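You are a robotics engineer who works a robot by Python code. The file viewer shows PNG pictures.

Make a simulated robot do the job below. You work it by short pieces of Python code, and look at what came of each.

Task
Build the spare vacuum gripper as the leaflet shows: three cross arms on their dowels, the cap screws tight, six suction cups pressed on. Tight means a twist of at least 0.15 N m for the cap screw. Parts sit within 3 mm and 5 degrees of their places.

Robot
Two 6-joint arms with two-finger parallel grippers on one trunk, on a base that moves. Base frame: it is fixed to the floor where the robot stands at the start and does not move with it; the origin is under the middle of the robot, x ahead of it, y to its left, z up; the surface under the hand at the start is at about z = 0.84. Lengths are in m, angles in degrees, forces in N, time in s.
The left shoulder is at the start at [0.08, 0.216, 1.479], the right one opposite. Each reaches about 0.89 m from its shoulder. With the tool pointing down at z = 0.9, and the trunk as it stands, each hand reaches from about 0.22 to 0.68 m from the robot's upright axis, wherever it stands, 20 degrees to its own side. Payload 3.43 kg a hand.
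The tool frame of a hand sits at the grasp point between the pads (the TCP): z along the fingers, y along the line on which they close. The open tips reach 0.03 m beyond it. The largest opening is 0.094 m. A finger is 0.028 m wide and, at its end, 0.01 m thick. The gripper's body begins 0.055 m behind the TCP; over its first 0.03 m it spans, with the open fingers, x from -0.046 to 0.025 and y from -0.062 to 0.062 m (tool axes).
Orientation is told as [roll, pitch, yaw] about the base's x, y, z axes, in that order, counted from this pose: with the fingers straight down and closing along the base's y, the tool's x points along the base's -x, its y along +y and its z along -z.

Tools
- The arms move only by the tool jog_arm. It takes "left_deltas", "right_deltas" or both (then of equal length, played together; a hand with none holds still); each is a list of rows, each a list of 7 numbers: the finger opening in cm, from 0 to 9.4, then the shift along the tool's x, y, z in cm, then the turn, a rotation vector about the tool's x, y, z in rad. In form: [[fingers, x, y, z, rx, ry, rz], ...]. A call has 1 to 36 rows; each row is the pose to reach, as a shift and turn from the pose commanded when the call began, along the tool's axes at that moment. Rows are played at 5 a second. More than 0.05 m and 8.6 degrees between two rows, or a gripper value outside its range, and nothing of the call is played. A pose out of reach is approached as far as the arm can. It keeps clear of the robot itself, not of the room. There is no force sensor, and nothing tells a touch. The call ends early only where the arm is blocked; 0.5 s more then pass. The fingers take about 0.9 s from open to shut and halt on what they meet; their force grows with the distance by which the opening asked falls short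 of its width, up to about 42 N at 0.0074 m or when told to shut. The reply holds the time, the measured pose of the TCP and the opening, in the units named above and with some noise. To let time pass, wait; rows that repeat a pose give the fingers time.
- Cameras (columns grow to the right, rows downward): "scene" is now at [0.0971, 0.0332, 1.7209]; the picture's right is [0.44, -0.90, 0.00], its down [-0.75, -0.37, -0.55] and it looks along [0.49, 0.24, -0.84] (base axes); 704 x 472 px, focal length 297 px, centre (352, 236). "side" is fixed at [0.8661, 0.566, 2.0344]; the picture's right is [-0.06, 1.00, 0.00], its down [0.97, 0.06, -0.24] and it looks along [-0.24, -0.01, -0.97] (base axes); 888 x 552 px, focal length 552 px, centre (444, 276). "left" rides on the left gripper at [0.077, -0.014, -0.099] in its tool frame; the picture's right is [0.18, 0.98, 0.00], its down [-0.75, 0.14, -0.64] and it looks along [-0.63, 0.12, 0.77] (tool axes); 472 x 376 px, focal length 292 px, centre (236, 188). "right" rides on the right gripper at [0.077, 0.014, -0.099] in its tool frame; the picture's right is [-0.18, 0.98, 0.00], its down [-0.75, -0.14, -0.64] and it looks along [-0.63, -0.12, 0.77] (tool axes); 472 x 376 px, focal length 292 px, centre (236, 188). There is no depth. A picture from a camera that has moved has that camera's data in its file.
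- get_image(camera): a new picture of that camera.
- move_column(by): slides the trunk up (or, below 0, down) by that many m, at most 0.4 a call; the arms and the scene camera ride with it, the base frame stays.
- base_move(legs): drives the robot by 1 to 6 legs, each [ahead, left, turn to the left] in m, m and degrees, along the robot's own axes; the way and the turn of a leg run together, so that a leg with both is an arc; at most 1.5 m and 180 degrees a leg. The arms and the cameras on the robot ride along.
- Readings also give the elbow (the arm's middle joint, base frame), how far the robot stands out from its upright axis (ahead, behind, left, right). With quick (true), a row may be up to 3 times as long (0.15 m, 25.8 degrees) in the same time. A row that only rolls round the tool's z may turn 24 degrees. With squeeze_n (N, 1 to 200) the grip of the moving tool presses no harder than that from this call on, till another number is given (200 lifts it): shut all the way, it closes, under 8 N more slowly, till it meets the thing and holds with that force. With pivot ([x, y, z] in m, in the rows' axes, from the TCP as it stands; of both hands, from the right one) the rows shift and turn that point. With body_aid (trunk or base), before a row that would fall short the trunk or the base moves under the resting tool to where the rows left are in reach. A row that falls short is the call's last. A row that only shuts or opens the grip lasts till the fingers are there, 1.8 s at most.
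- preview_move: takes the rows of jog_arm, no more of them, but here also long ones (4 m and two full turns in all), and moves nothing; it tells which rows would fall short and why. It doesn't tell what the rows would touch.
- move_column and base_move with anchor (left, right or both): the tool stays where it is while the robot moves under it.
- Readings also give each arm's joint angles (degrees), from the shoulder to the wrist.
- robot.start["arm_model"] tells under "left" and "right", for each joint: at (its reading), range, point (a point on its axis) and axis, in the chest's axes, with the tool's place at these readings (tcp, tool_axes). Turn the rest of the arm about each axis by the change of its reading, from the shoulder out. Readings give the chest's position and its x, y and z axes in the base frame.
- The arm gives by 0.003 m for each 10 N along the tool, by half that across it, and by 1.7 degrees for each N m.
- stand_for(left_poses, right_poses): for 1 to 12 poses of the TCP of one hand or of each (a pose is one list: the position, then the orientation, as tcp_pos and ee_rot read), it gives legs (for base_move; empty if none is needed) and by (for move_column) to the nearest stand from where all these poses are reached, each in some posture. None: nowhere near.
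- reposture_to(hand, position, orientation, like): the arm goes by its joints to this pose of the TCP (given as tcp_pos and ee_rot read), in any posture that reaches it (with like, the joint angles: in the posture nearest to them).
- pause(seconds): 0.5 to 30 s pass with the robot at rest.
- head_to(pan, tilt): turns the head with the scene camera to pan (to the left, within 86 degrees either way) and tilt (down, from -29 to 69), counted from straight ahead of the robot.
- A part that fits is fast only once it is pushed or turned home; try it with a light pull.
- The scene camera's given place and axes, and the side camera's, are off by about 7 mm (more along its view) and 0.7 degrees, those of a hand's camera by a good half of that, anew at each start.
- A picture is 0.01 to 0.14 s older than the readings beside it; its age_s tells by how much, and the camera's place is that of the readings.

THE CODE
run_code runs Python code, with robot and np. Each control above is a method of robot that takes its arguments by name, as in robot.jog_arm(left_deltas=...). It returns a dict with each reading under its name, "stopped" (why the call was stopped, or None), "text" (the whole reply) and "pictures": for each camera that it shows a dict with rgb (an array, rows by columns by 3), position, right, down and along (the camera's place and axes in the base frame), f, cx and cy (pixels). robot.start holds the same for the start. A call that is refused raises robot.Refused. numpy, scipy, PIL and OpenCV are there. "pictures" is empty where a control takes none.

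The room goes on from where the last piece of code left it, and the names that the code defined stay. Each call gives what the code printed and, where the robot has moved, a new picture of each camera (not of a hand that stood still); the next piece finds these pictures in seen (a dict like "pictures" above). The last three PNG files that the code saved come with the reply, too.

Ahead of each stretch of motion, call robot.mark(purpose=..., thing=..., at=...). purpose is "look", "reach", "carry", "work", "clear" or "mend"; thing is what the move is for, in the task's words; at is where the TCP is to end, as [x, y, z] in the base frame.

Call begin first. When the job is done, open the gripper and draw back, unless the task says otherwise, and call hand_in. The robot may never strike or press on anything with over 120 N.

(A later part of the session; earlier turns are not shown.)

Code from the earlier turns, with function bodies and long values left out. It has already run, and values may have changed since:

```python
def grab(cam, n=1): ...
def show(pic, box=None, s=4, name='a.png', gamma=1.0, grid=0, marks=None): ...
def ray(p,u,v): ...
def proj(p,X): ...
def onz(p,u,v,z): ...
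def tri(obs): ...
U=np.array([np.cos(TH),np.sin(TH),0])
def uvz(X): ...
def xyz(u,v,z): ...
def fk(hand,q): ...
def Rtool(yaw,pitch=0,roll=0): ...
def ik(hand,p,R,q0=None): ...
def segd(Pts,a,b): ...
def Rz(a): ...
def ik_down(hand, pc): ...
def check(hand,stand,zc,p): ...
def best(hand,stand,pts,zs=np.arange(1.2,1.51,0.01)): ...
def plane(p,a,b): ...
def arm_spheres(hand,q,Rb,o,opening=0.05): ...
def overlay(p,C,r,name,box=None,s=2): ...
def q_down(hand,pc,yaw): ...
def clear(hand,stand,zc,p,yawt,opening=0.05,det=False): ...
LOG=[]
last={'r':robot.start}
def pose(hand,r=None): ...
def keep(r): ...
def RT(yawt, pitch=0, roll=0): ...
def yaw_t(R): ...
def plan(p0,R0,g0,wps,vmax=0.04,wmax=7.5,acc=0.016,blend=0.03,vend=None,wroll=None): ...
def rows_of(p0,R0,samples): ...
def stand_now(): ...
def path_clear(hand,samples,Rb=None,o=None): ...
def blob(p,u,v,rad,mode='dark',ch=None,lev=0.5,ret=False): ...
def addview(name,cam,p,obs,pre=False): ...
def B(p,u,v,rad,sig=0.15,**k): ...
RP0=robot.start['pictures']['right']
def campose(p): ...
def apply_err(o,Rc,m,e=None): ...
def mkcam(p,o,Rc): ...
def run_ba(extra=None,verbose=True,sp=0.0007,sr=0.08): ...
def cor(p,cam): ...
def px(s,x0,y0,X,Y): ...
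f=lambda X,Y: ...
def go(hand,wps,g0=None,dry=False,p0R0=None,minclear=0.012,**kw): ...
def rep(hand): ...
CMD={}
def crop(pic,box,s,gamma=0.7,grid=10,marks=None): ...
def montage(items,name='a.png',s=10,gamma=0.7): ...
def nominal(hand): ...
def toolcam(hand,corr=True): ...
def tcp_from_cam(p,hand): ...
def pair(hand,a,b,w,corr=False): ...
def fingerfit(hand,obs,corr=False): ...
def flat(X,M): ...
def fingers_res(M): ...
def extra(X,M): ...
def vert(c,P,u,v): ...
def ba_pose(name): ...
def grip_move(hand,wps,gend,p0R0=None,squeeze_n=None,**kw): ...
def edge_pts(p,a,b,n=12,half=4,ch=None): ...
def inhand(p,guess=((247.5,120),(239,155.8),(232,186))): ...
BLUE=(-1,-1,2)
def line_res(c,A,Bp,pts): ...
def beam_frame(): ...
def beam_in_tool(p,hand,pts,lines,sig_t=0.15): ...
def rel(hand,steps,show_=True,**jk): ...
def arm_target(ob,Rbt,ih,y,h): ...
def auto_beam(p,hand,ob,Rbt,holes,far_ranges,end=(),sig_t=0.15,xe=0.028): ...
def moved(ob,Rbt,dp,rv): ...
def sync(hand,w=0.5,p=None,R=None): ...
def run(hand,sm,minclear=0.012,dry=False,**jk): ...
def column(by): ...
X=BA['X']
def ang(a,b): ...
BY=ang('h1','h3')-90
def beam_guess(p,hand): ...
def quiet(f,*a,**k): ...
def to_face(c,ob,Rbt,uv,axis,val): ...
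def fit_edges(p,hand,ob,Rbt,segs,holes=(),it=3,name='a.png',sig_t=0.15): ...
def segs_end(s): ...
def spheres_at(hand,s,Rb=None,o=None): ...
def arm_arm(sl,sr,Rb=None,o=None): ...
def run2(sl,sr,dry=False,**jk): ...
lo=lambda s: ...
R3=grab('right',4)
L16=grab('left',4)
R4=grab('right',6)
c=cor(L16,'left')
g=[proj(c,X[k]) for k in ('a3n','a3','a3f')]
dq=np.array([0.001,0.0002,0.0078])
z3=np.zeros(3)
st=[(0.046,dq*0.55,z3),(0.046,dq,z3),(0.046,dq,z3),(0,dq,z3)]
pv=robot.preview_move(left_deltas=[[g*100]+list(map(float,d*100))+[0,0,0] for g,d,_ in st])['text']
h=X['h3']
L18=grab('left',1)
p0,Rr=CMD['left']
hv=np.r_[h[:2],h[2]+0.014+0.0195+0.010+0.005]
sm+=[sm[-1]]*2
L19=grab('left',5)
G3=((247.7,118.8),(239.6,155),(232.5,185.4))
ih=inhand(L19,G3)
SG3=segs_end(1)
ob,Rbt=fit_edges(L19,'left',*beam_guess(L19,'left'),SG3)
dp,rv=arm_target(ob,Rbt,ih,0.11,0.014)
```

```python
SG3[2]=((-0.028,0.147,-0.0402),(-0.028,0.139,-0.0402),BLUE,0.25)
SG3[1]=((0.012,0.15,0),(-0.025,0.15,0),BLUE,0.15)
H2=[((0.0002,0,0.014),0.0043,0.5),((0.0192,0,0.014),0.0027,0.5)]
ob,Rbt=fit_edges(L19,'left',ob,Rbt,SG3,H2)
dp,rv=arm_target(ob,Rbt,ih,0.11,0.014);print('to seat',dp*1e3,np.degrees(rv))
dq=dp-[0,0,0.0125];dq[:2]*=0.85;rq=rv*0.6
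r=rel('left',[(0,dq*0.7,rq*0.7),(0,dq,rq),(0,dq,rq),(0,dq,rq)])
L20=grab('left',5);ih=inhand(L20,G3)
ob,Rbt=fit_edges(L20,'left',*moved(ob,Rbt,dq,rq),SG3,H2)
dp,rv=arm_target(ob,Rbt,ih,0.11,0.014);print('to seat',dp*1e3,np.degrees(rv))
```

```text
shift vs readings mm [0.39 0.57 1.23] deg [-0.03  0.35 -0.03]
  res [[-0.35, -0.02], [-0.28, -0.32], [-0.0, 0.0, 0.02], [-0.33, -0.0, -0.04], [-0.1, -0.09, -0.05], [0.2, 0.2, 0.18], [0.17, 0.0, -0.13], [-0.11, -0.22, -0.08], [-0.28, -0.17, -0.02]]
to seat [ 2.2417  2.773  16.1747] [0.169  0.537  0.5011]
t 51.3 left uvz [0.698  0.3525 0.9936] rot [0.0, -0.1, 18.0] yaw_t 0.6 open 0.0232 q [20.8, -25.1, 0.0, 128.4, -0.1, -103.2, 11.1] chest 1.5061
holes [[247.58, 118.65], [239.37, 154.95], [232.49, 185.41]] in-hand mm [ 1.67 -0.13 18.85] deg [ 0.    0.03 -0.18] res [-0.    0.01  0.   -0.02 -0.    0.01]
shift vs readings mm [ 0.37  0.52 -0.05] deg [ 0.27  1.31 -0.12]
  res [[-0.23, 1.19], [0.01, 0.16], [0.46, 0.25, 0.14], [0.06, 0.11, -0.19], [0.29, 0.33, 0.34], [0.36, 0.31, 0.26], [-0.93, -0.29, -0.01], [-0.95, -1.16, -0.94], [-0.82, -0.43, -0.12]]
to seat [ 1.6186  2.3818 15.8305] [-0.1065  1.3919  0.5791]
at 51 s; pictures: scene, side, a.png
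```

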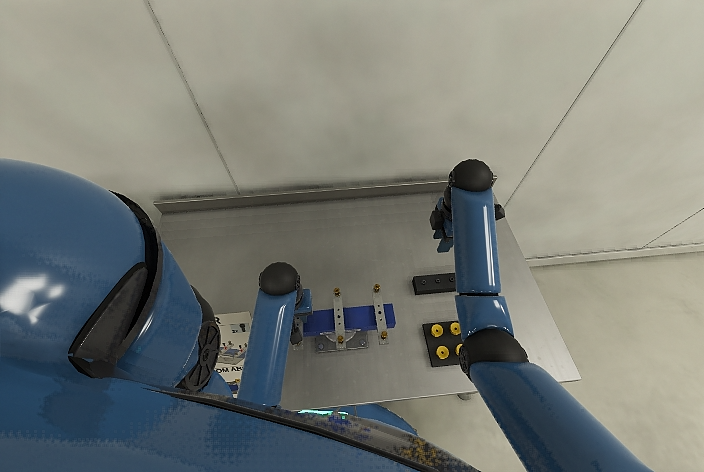

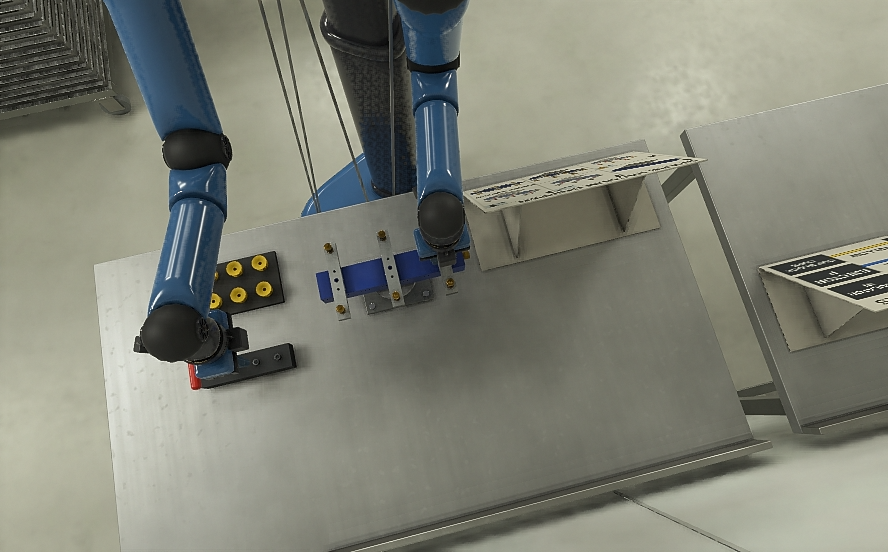

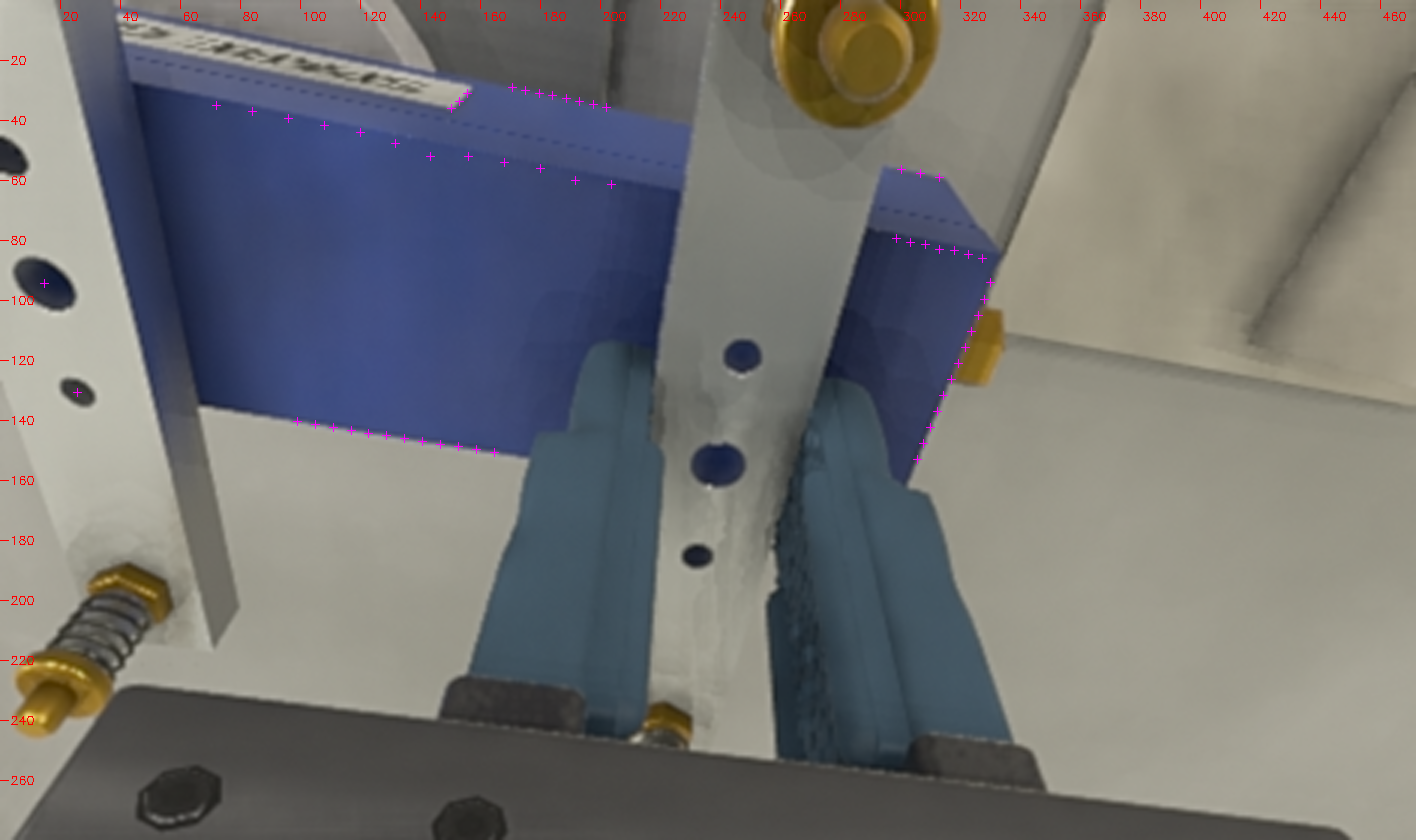

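```python
print(LOG[-1]['text']);print(LOG[-2]['text'])
```

```text
clock: 51.3
left_tcp_pos: [0.5606, 0.5451, 0.9936]
left_ee_rot: [0.0, -0.1, 18.0]
left_opening: 0.0232
left_joint angles: [20.8, -25.1, 0.0, 128.4, -0.1, -103.2, 11.1]
left_elbow: [0.2448, 0.5084, 1.1635]
left hand out of reach, approached as far as the arm can: row 1 (row 1: the arm would meet the robot's body; short by 0.003 m and 0.0 degrees)
right_tcp_pos: [0.7893, 0.216, 1.1164]
right_ee_rot: [-0.1, 0.3, 107.0]
right_opening: 0.0299
right_joint angles: [-26.1, 34.4, 0.0, 79.4, -0.1, -113.7, -95.1]
right_elbow: [0.4879, 0.1547, 1.2295]
left joints allow a turn about the tool's z of: [180.0, -160.0]
trunk travel left (down, up): [-0.839, 0.001]
robot x, y, heading: [0.231, 0.3337, -14.2]
stands out: [0.621, 0.408, 0.356, 0.354]
chest position: [0.2331, 0.3319, 1.5061]
chest axes: [[0.9702, -0.2425, -0.0004], [0.2425, 0.9702, -0.0002], [0.0004, 0.0001, 1.0]]
head pan, tilt: [26.4, 56.9]
clock: 51.0
left_tcp_pos: [0.5601, 0.5449, 0.9937]
left_ee_rot: [0.0, -0.2, 18.0]
left_opening: 0.0232
left_joint angles: [20.8, -25.1, 0.0, 128.5, -0.1, -103.2, 11.2]
left_elbow: [0.2448, 0.5084, 1.1635]
left hand out of reach, approached as far as the arm can: row 20 (row 20: the arm would meet the robot's body; short by 0.004 m and 0.0 degrees)
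right_tcp_pos: [0.7889, 0.2159, 1.1166]
right_ee_rot: [-0.1, 0.3, 107.0]
right_opening: 0.0299
right_joint angles: [-26.1, 34.4, 0.0, 79.4, -0.1, -113.7, -95.1]
right_elbow: [0.4879, 0.1547, 1.2295]
left joints allow a turn about the tool's z of: [180.0, -160.0]
trunk travel left (down, up): [-0.839, 0.001]
robot x, y, heading: [0.231, 0.3336, -14.2]
stands out: [0.62, 0.408, 0.356, 0.354]
chest position: [0.2326, 0.3319, 1.5061]
chest axes: [[0.9701, -0.2425, -0.0001], [0.2425, 0.9701, -0.0001], [0.0001, 0.0001, 1.0]]
head pan, tilt: [26.4, 56.9]
at 51 s; pictures: none, as the robot has not moved
```

```python
Rb,o=stand_now();hd0=np.degrees(np.arctan2(Rb[1,0],Rb[0,0]));print(uvz(o),hd0-17.4)
th=np.radians(39.0)
piv=np.array([0.08,-0.216,0])
leg=np.array([th*piv[1],-th*piv[0],0])+np.array([-0.002,-0.005,0])
pl_,Rl_=tcp_from_cam(L20,'left');pr_,Rr_=pose('right')
for s in np.linspace(0,1,6):
    t_=th*s+1e-9;oo=o+Rz(hd0)@Rz(np.degrees(t_)/2)@leg*s*np.sin(t_/2)/(t_/2);R_=Rz(hd0+np.degrees(t_))
    print(uvz(oo),uvz(oo+R_@piv),path_clear('left',[(pl_,Rl_,0.023)],R_,oo),path_clear('right',[(pr_,Rr_,0.03)],R_,oo)['q6min'],round(arm_arm((pl_,Rl_,0.023),(pr_,Rr_,0.03),R_,oo),3))
for p in [(0.804,-0.116,0.906),(0.654,-0.142,0.88),(0.593,-0.032,0.88),(0.593,-0.032,1.02),(0.628,0.135,1.035),(0.628,0.245,1.035),(0.628,0.355,1.035),(0.758,0.355,1.005),(0.693,0.355,0.985)]:
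    r_=ik_down('right',R_.T@(xyz(*p)-oo));print(p,np.round(r_[3:],1),'elbow',np.round(r_[1],3))
print(leg)
```

```text
[0.3217 0.247  1.5061] -31.4334643454048
[0.3217 0.247  1.5061] [0.2773 0.021  1.5061] {'n': 1, 'clear': np.float64(0.023), 'row': 0, 'sph': 41, 'elbow': (129, 129), 'q6min': np.float64(-103.4), 'q7': (11, 11)} -113.3 0.279
[0.2898 0.2502 1.5061] [0.2765 0.0203 1.5061] {'n': 1, 'clear': np.float64(0.023), 'row': 0, 'sph': 41, 'elbow': (122, 122), 'q6min': np.float64(-106.2), 'q7': (15, 15)} -113.2 0.279
[0.2577 0.2491 1.5061] [0.2758 0.0195 1.5061] {'n': 1, 'clear': np.float64(0.023), 'row': 0, 'sph': 41, 'elbow': (113, 113), 'q6min': np.float64(-107.1), 'q7': (16, 16)} -113.1 0.279
[0.2261 0.2436 1.5061] [0.2752 0.0186 1.5061] {'n': 1, 'clear': np.float64(0.023), 'row': 0, 'sph': 41, 'elbow': (103, 103), 'q6min': np.float64(-106.2), 'q7': (15, 15)} -113.0 0.28
[0.1956 0.2339 1.5061] [0.2747 0.0176 1.5061] {'n': 1, 'clear': np.float64(0.023), 'row': 0, 'sph': 41, 'elbow': (91, 91), 'q6min': np.float64(-103.8), 'q7': (13, 13)} -113.0 0.28
[0.1666 0.2202 1.5061] [0.2744 0.0166 1.5061] {'n': 1, 'clear': np.float64(0.023), 'row': 0, 'sph': 41, 'elbow': (78, 78), 'q6min': np.float64(-99.6), 'q7': (11, 11)} -113.0 0.281
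(0.804, -0.116, 0.906) [-21.6 -45.   19.5 -25.5] elbow [ 0.319 -0.311 -0.257]
(0.654, -0.142, 0.88) [-30.3 -74.1  61.3 -12.8] elbow [ 0.166 -0.266 -0.35 ]
(0.593, -0.032, 0.88) [-16.3 -88.7  78.5 -10.2] elbow [ 0.087 -0.218 -0.364]
(0.593, -0.032, 1.02) [-16.3 -87.8 102.9  15. ] elbow [ 0.093 -0.219 -0.364]
(0.628, 0.135, 1.035) [ 10.9 -79.4  96.1  16.7] elbow [ 0.145 -0.203 -0.358]
(0.628, 0.245, 1.035) [ 25.2 -72.2  86.8  14.6] elbow [ 0.181 -0.168 -0.347]
(0.628, 0.355, 1.035) [ 36.1 -61.4  71.1   9.7] elbow [ 0.22  -0.113 -0.32 ]
(0.758, 0.355, 1.005) [ 27.4 -40.8  30.3 -10.5] elbow [ 0.325 -0.089 -0.238]
(0.693, 0.355, 0.985) [ 31.3 -52.9  48.4  -4.6] elbow [ 0.267 -0.101 -0.291]
[-0.149  -0.0595  0.    ]
at 51 s; pictures: none, as the robot has not moved
```

```python
robot.mark(purpose='carry',thing='third cross arm',at=[h[0],h[1],0.9936])
r=keep(robot.base_move(legs=[[float(leg[0]),float(leg[1]),39.0]],anchor='both'));print(r['text'])
rep('left');rep('right');Rb,o=stand_now();print(uvz(o),np.degrees(np.arctan2(Rb[1,0],Rb[0,0]))-17.4,uvz(o+Rb@piv))
L21=grab('left',5);R5=grab('right',4)
CMD['left']=tcp_from_cam(L21,'left');CMD['right']=tcp_from_cam(R5,'right');sync('left',0.5);sync('right',0.5)
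ih=inhand(L21,G3)
ob,Rbt=fit_edges(L21,'left',*beam_guess(L21,'left'),SG3,H2,it=4)
dp,rv=arm_target(ob,Rbt,ih,0.11,0.014);print('to seat',dp*1e3,np.degrees(rv))
```

```text
clock: 57.4
left_tcp_pos: [0.5619, 0.545, 0.9943]
left_ee_rot: [0.1, -0.1, 17.6]
left_opening: 0.0232
left_joint angles: [-18.4, 21.6, 0.0, 78.0, -0.1, -99.5, 11.2]
left_elbow: [0.2446, 0.5116, 1.1837]
right_tcp_pos: [0.7905, 0.215, 1.1174]
right_ee_rot: [-0.3, -0.2, 107.4]
right_opening: 0.0299
right_joint angles: [12.5, 34.9, 0.0, 78.6, 0.2, -113.3, -94.9]
right_elbow: [0.4906, 0.1486, 1.2293]
trunk travel left (down, up): [-0.838, 0.002]
robot x, y, heading: [0.0935, 0.2576, 24.7]
stands out: [0.663, 0.407, 0.358, 0.435]
chest position: [0.0941, 0.261, 1.505]
chest axes: [[0.9074, 0.4202, -0.0006], [-0.4202, 0.9074, -0.0002], [0.0005, 0.0004, 1.0]]
head pan, tilt: [26.4, 56.9]
t 57.4 left uvz [0.6992 0.352  0.9943] rot [0.1, -0.1, 17.6] yaw_t 0.2 open 0.0232 q [-18.4, 21.6, 0.0, 78.0, -0.1, -99.5, 11.2] chest 1.505
t 57.4 right uvz [ 0.8186 -0.0312  1.1174] rot [-0.3, -0.2, 107.4] yaw_t 90.0 open 0.0299 q [12.5, 34.9, 0.0, 78.6, 0.2, -113.3, -94.9] chest 1.505
[0.1678 0.2209 1.505 ] 7.4479738084886264 [0.2752 0.0171 1.505 ]
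meas-cmd mm [1.4 1.1 0.4] deg [ 0.03  0.13 -0.04]
meas-cmd mm [ 0.  -0.8 -0.7] deg [ 0.02 -0.06  0.06]
holes [[247.64, 118.72], [239.34, 154.86], [232.46, 185.39]] in-hand mm [ 1.52 -0.1  19.11] deg [-0.   -0.05 -0.1 ] res [-0.02 -0.02  0.03  0.04 -0.02 -0.03]
shift vs readings mm [ 0.7  -0.6   0.67] deg [-0.04  0.35 -0.05]
  res [[-0.41, 0.07], [-0.41, -0.34], [0.09, -0.01, 0.01], [-0.23, -0.0, -0.22], [-0.19, -0.08, -0.01], [0.2, 0.2, 0.17], [0.14, -0.04, -0.05], [-0.28, -0.18, -0.04], [-0.34, -0.22, -0.19]]
to seat [ 3.9923  3.3966 15.556 ] [0.0701 0.6209 0.1489]
at 57 s; pictures: scene, side, a.png
```

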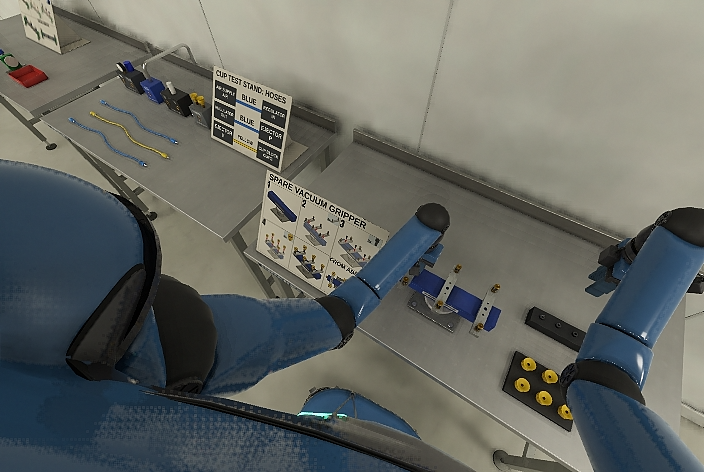

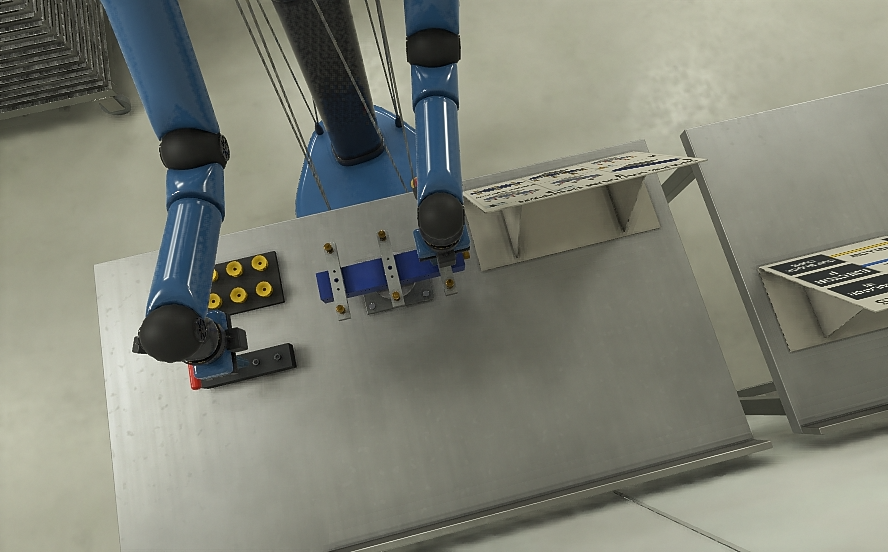

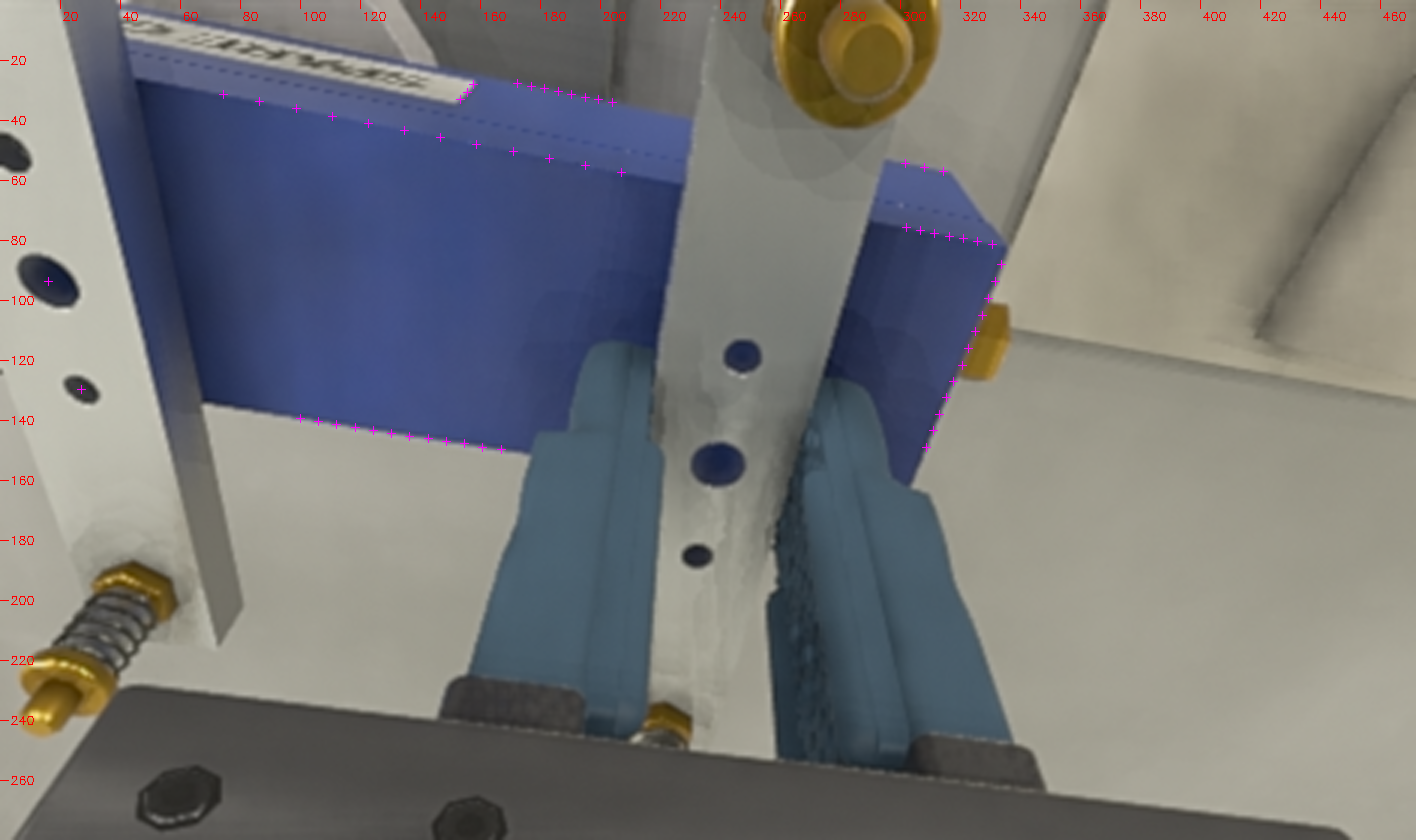

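```python
def keep(r):
    if 'left_tcp_pos' in r: last['r']=r; LOG.append(r)
    if r.get('stopped'): print('STOPPED:',r['stopped'])
    for l in r['text'].split('\n'):
        if any(w in l for w in ('reach','block','short','bump','back')): print('!!',l)
    return r
S3=grab('scene',5)
show(S3,(250,160,400,300),9,'b.png',gamma=0.9)
dq=dp-[0,0,0.0125];dq[:2]*=0.95;rq=rv*0.6
r=rel('left',[(0,dq*0.6,rq*0.6),(0,dq,rq),(0,dq,rq),(0,dq,rq)])
L22=grab('left',5);ih=inhand(L22,G3)
ob,Rbt=fit_edges(L22,'left',*moved(ob,Rbt,dq,rq),SG3,H2,it=4)
dp,rv=arm_target(ob,Rbt,ih,0.11,0.014);print('to seat',dp*1e3,np.degrees(rv))
```

```text
t 59.1 left uvz [0.6944 0.3546 0.9924] rot [-0.2, 0.2, 17.7] yaw_t 0.3 open 0.0232 q [-18.0, 21.0, 0.0, 78.6, 0.3, -99.8, 10.8] chest 1.505
holes [[247.65, 118.71], [239.35, 154.82], [232.44, 185.36]] in-hand mm [ 1.5  -0.1  19.15] deg [-0.   -0.06 -0.07] res [-0.01 -0.02  0.02  0.05 -0.01 -0.03]
shift vs readings mm [0.66 0.42 0.64] deg [-0.05  0.46  0.08]
  res [[-0.39, -0.02], [-0.33, -0.39], [-0.01, -0.03, 0.04], [-0.32, -0.02, 0.14], [-0.03, -0.01, 0.02], [0.27, 0.26, 0.25], [-0.02, -0.07, -0.04], [-0.26, -0.22, -0.22], [-0.28, -0.12, 0.06]]
to seat [-0.6434  0.8269 13.4128] [-0.1813  0.1962  0.1398]
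at 59 s; pictures: scene, left, side, b.png, a.png
```

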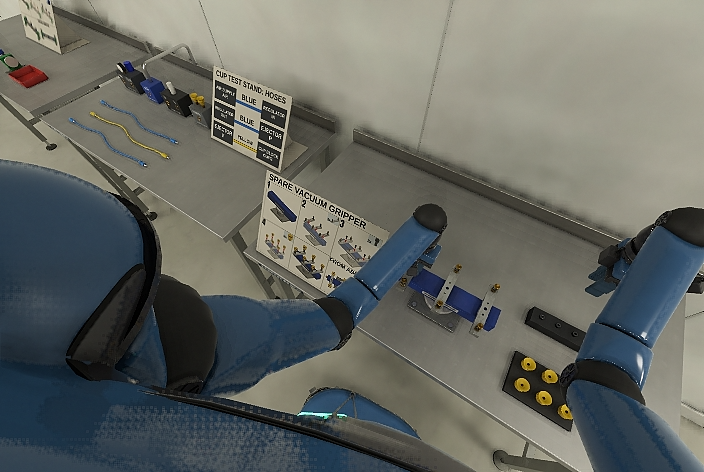

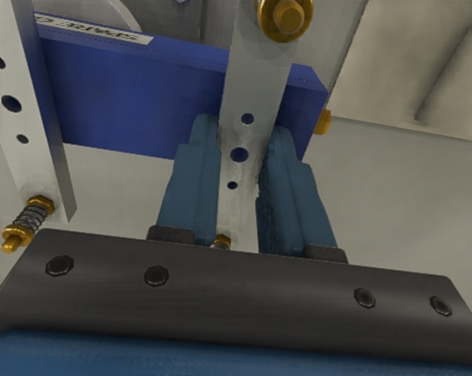

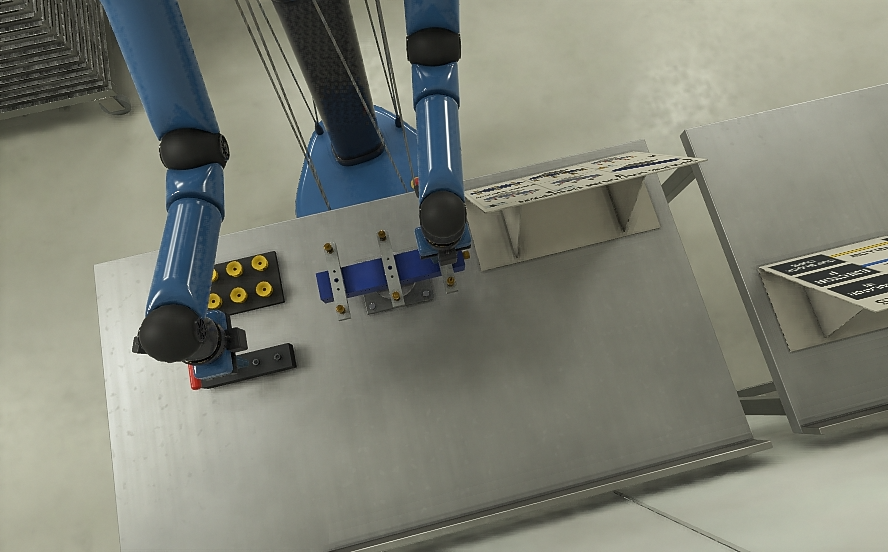

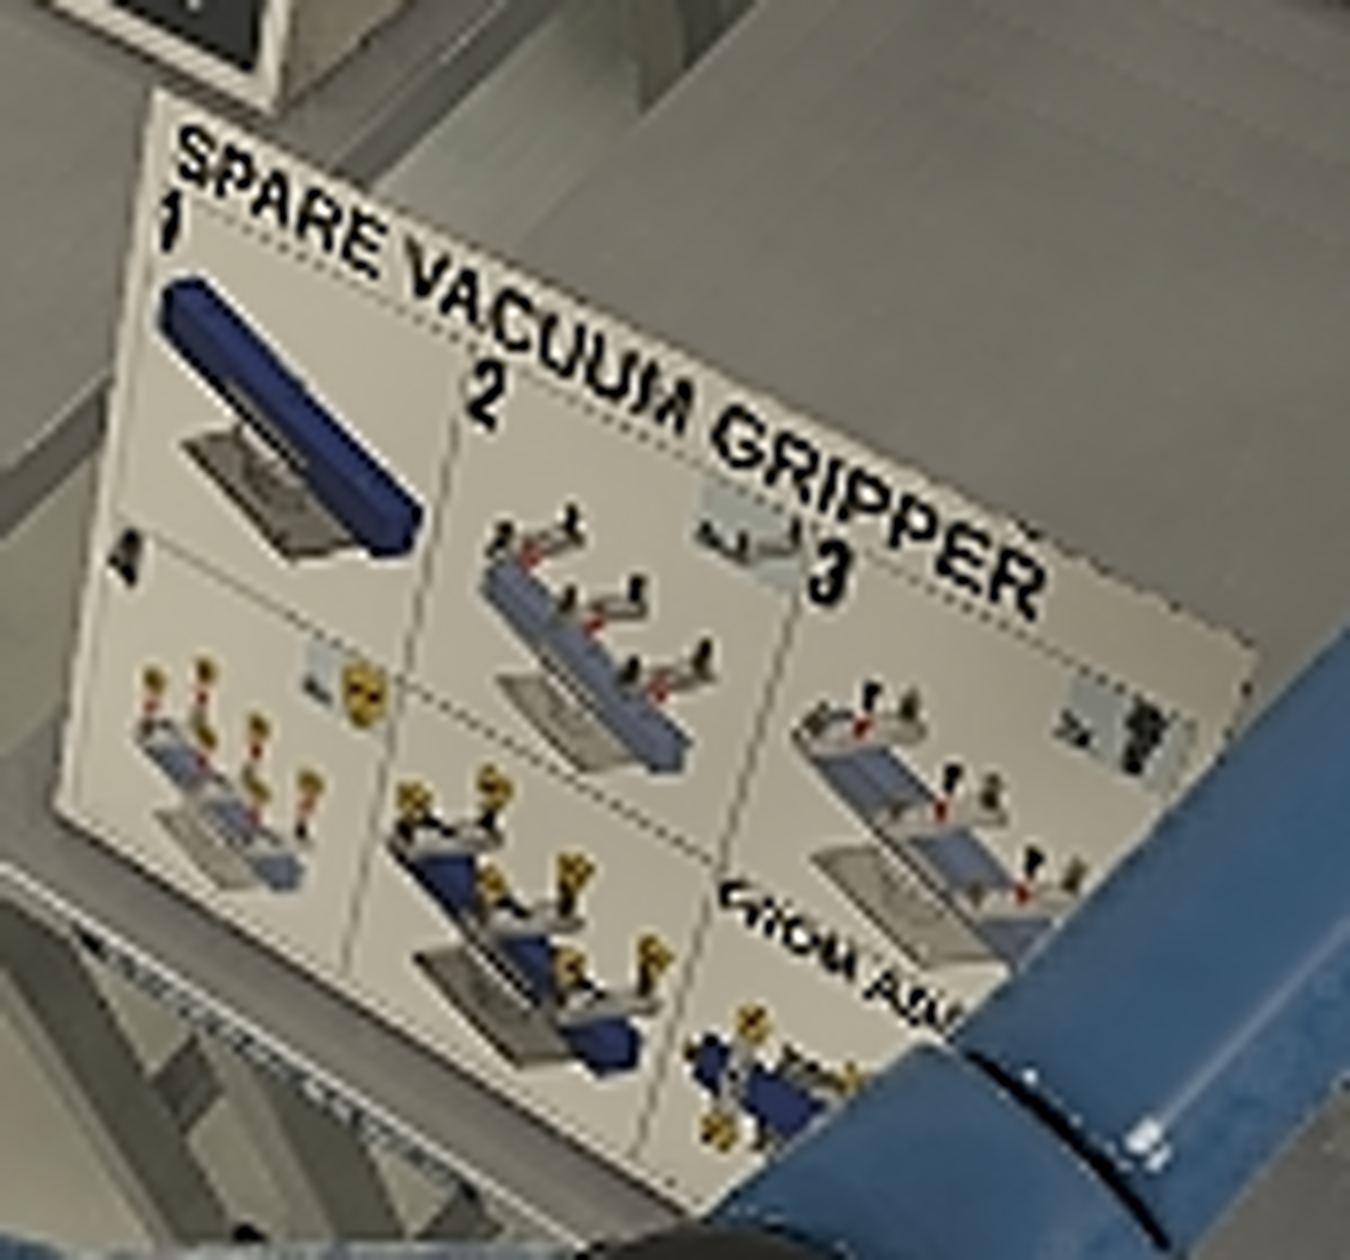

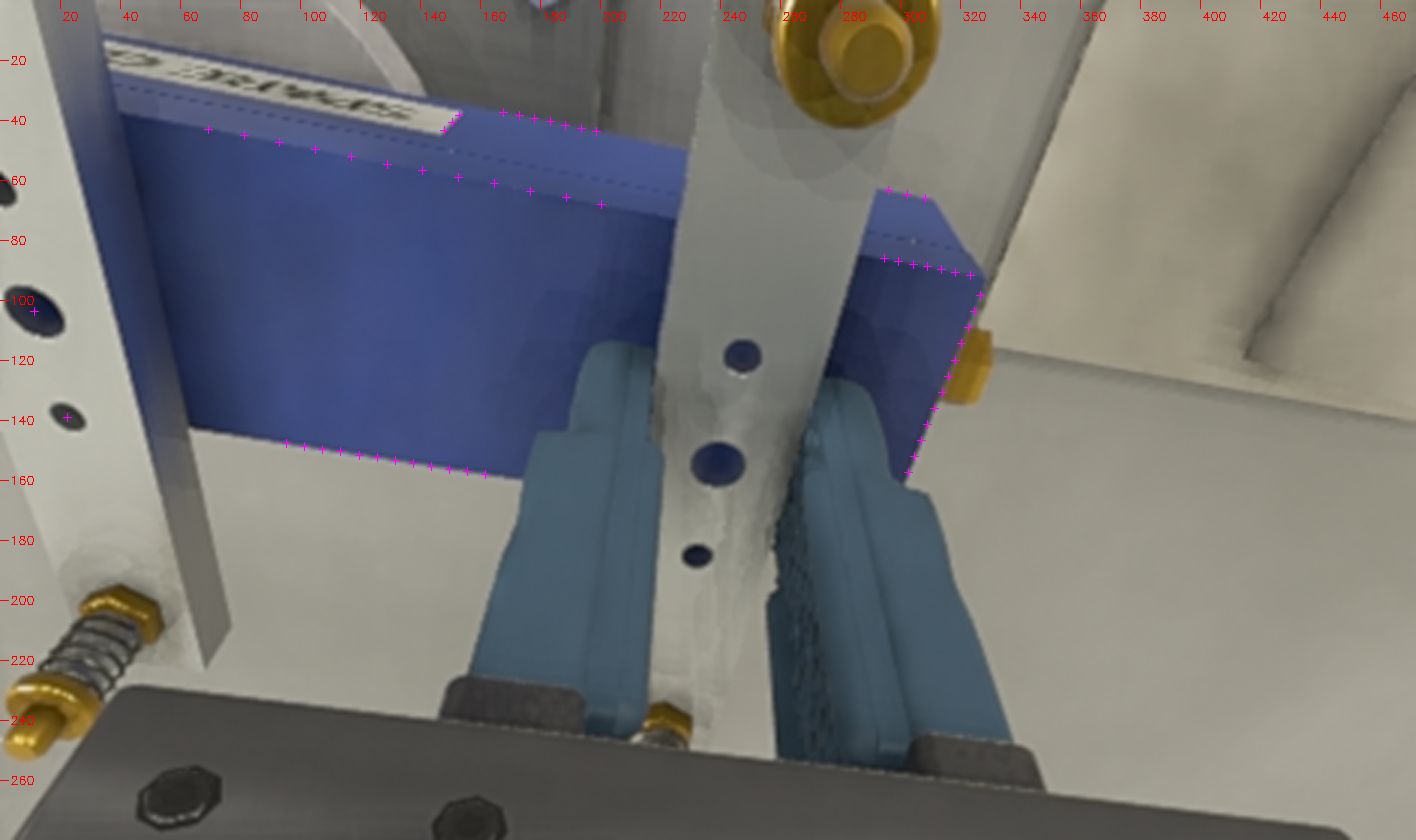

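```python
robot.mark(purpose='carry',thing='third cross arm onto its dowels',at=list(pose('left')[0]-[0,0,0.013]))
dq=np.array([-0.0004,0.0007,0.0134+0.0045])
r=rel('left',[(0,dq*[1,1,f],np.zeros(3)) for f in (0.06,0.16,0.33,0.57,0.82,1,1)])
L23=grab('left',4);ih=inhand(L23,G3)
ob,Rbt=fit_edges(L23,'left',*moved(ob,Rbt,dp,np.zeros(3)),SG3,it=4)
dp,rv=arm_target(ob,Rbt,ih,0.11,0.014);print('to seat',dp*1e3,np.degrees(rv))
```

```text
t 60.5 left uvz [0.6952 0.3558 0.98  ] rot [-0.1, 0.0, 17.7] yaw_t 0.3 open 0.0232 q [-17.9, 21.1, 0.0, 75.8, 0.0, -97.0, 10.8] chest 1.507
holes [[247.63, 118.6], [239.35, 154.81], [232.44, 185.41]] in-hand mm [ 1.67 -0.13 18.9 ] deg [-0.   -0.06 -0.11] res [-0.01 -0.02  0.02  0.05 -0.01 -0.03]
shift vs readings mm [0.39 0.45 0.04] deg [0.1  0.31 0.07]
  res [[0.09, 0.03, 0.1], [2.34, 0.02, -0.6], [-0.09, -0.06, -0.03], [0.27, 0.26, 0.24], [-0.21, -0.14, -0.06], [-0.36, -0.21, -0.15], [-0.06, 0.0, 0.09]]
to seat [-0.248   0.0625  0.4144] [-0.0299  0.4611  0.1601]
at 61 s; pictures: scene, left, side, a.png
```

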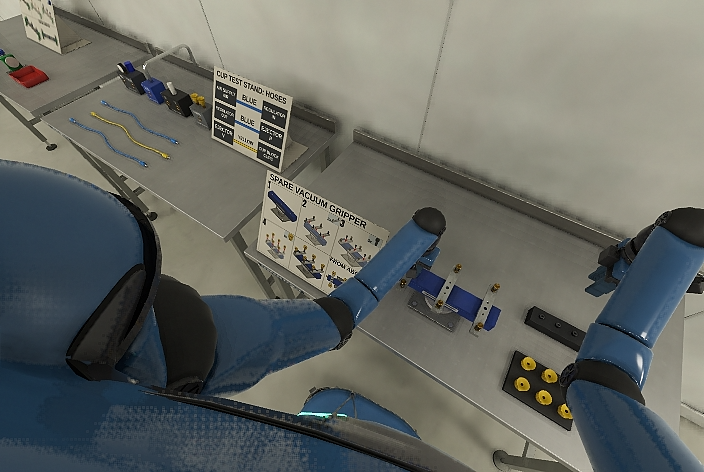

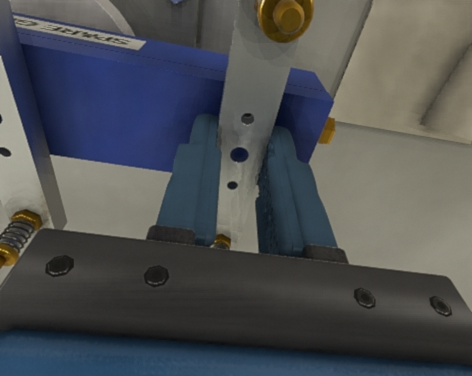

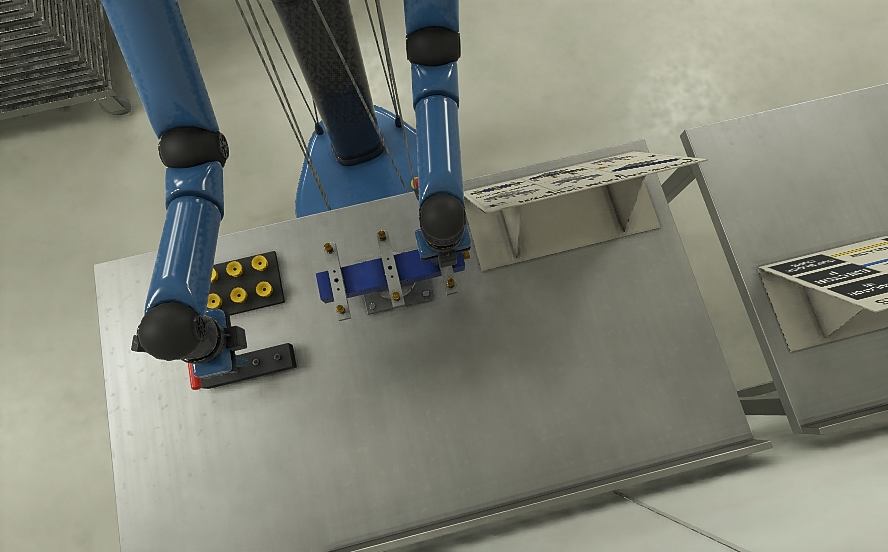

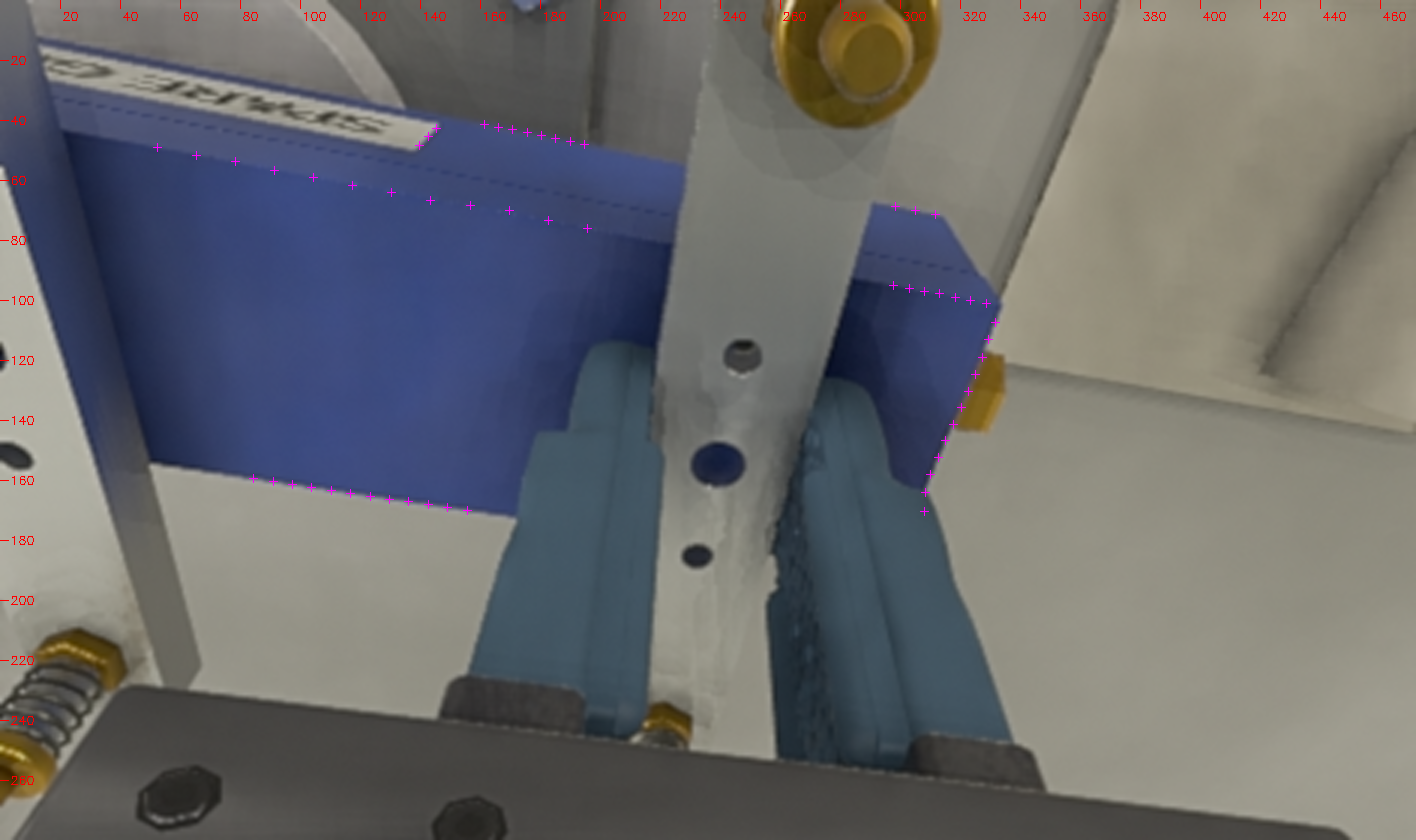

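```python
montage([(RP0,(118,128,160,185)),(RP0,(320,92,360,150)),(R4,(185,118,215,170))],'a.png',s=12,gamma=0.6)
montage([(R3,(205,0,290,90)),(R3,(340,0,472,60))],'b.png',s=7,gamma=0.5)
montage([(R3,(310,130,472,240)),(R4,(250,105,275,150))],'c.png',s=7,gamma=0.7)
```

```text
at 61 s; pictures: a.png, b.png, c.png
```

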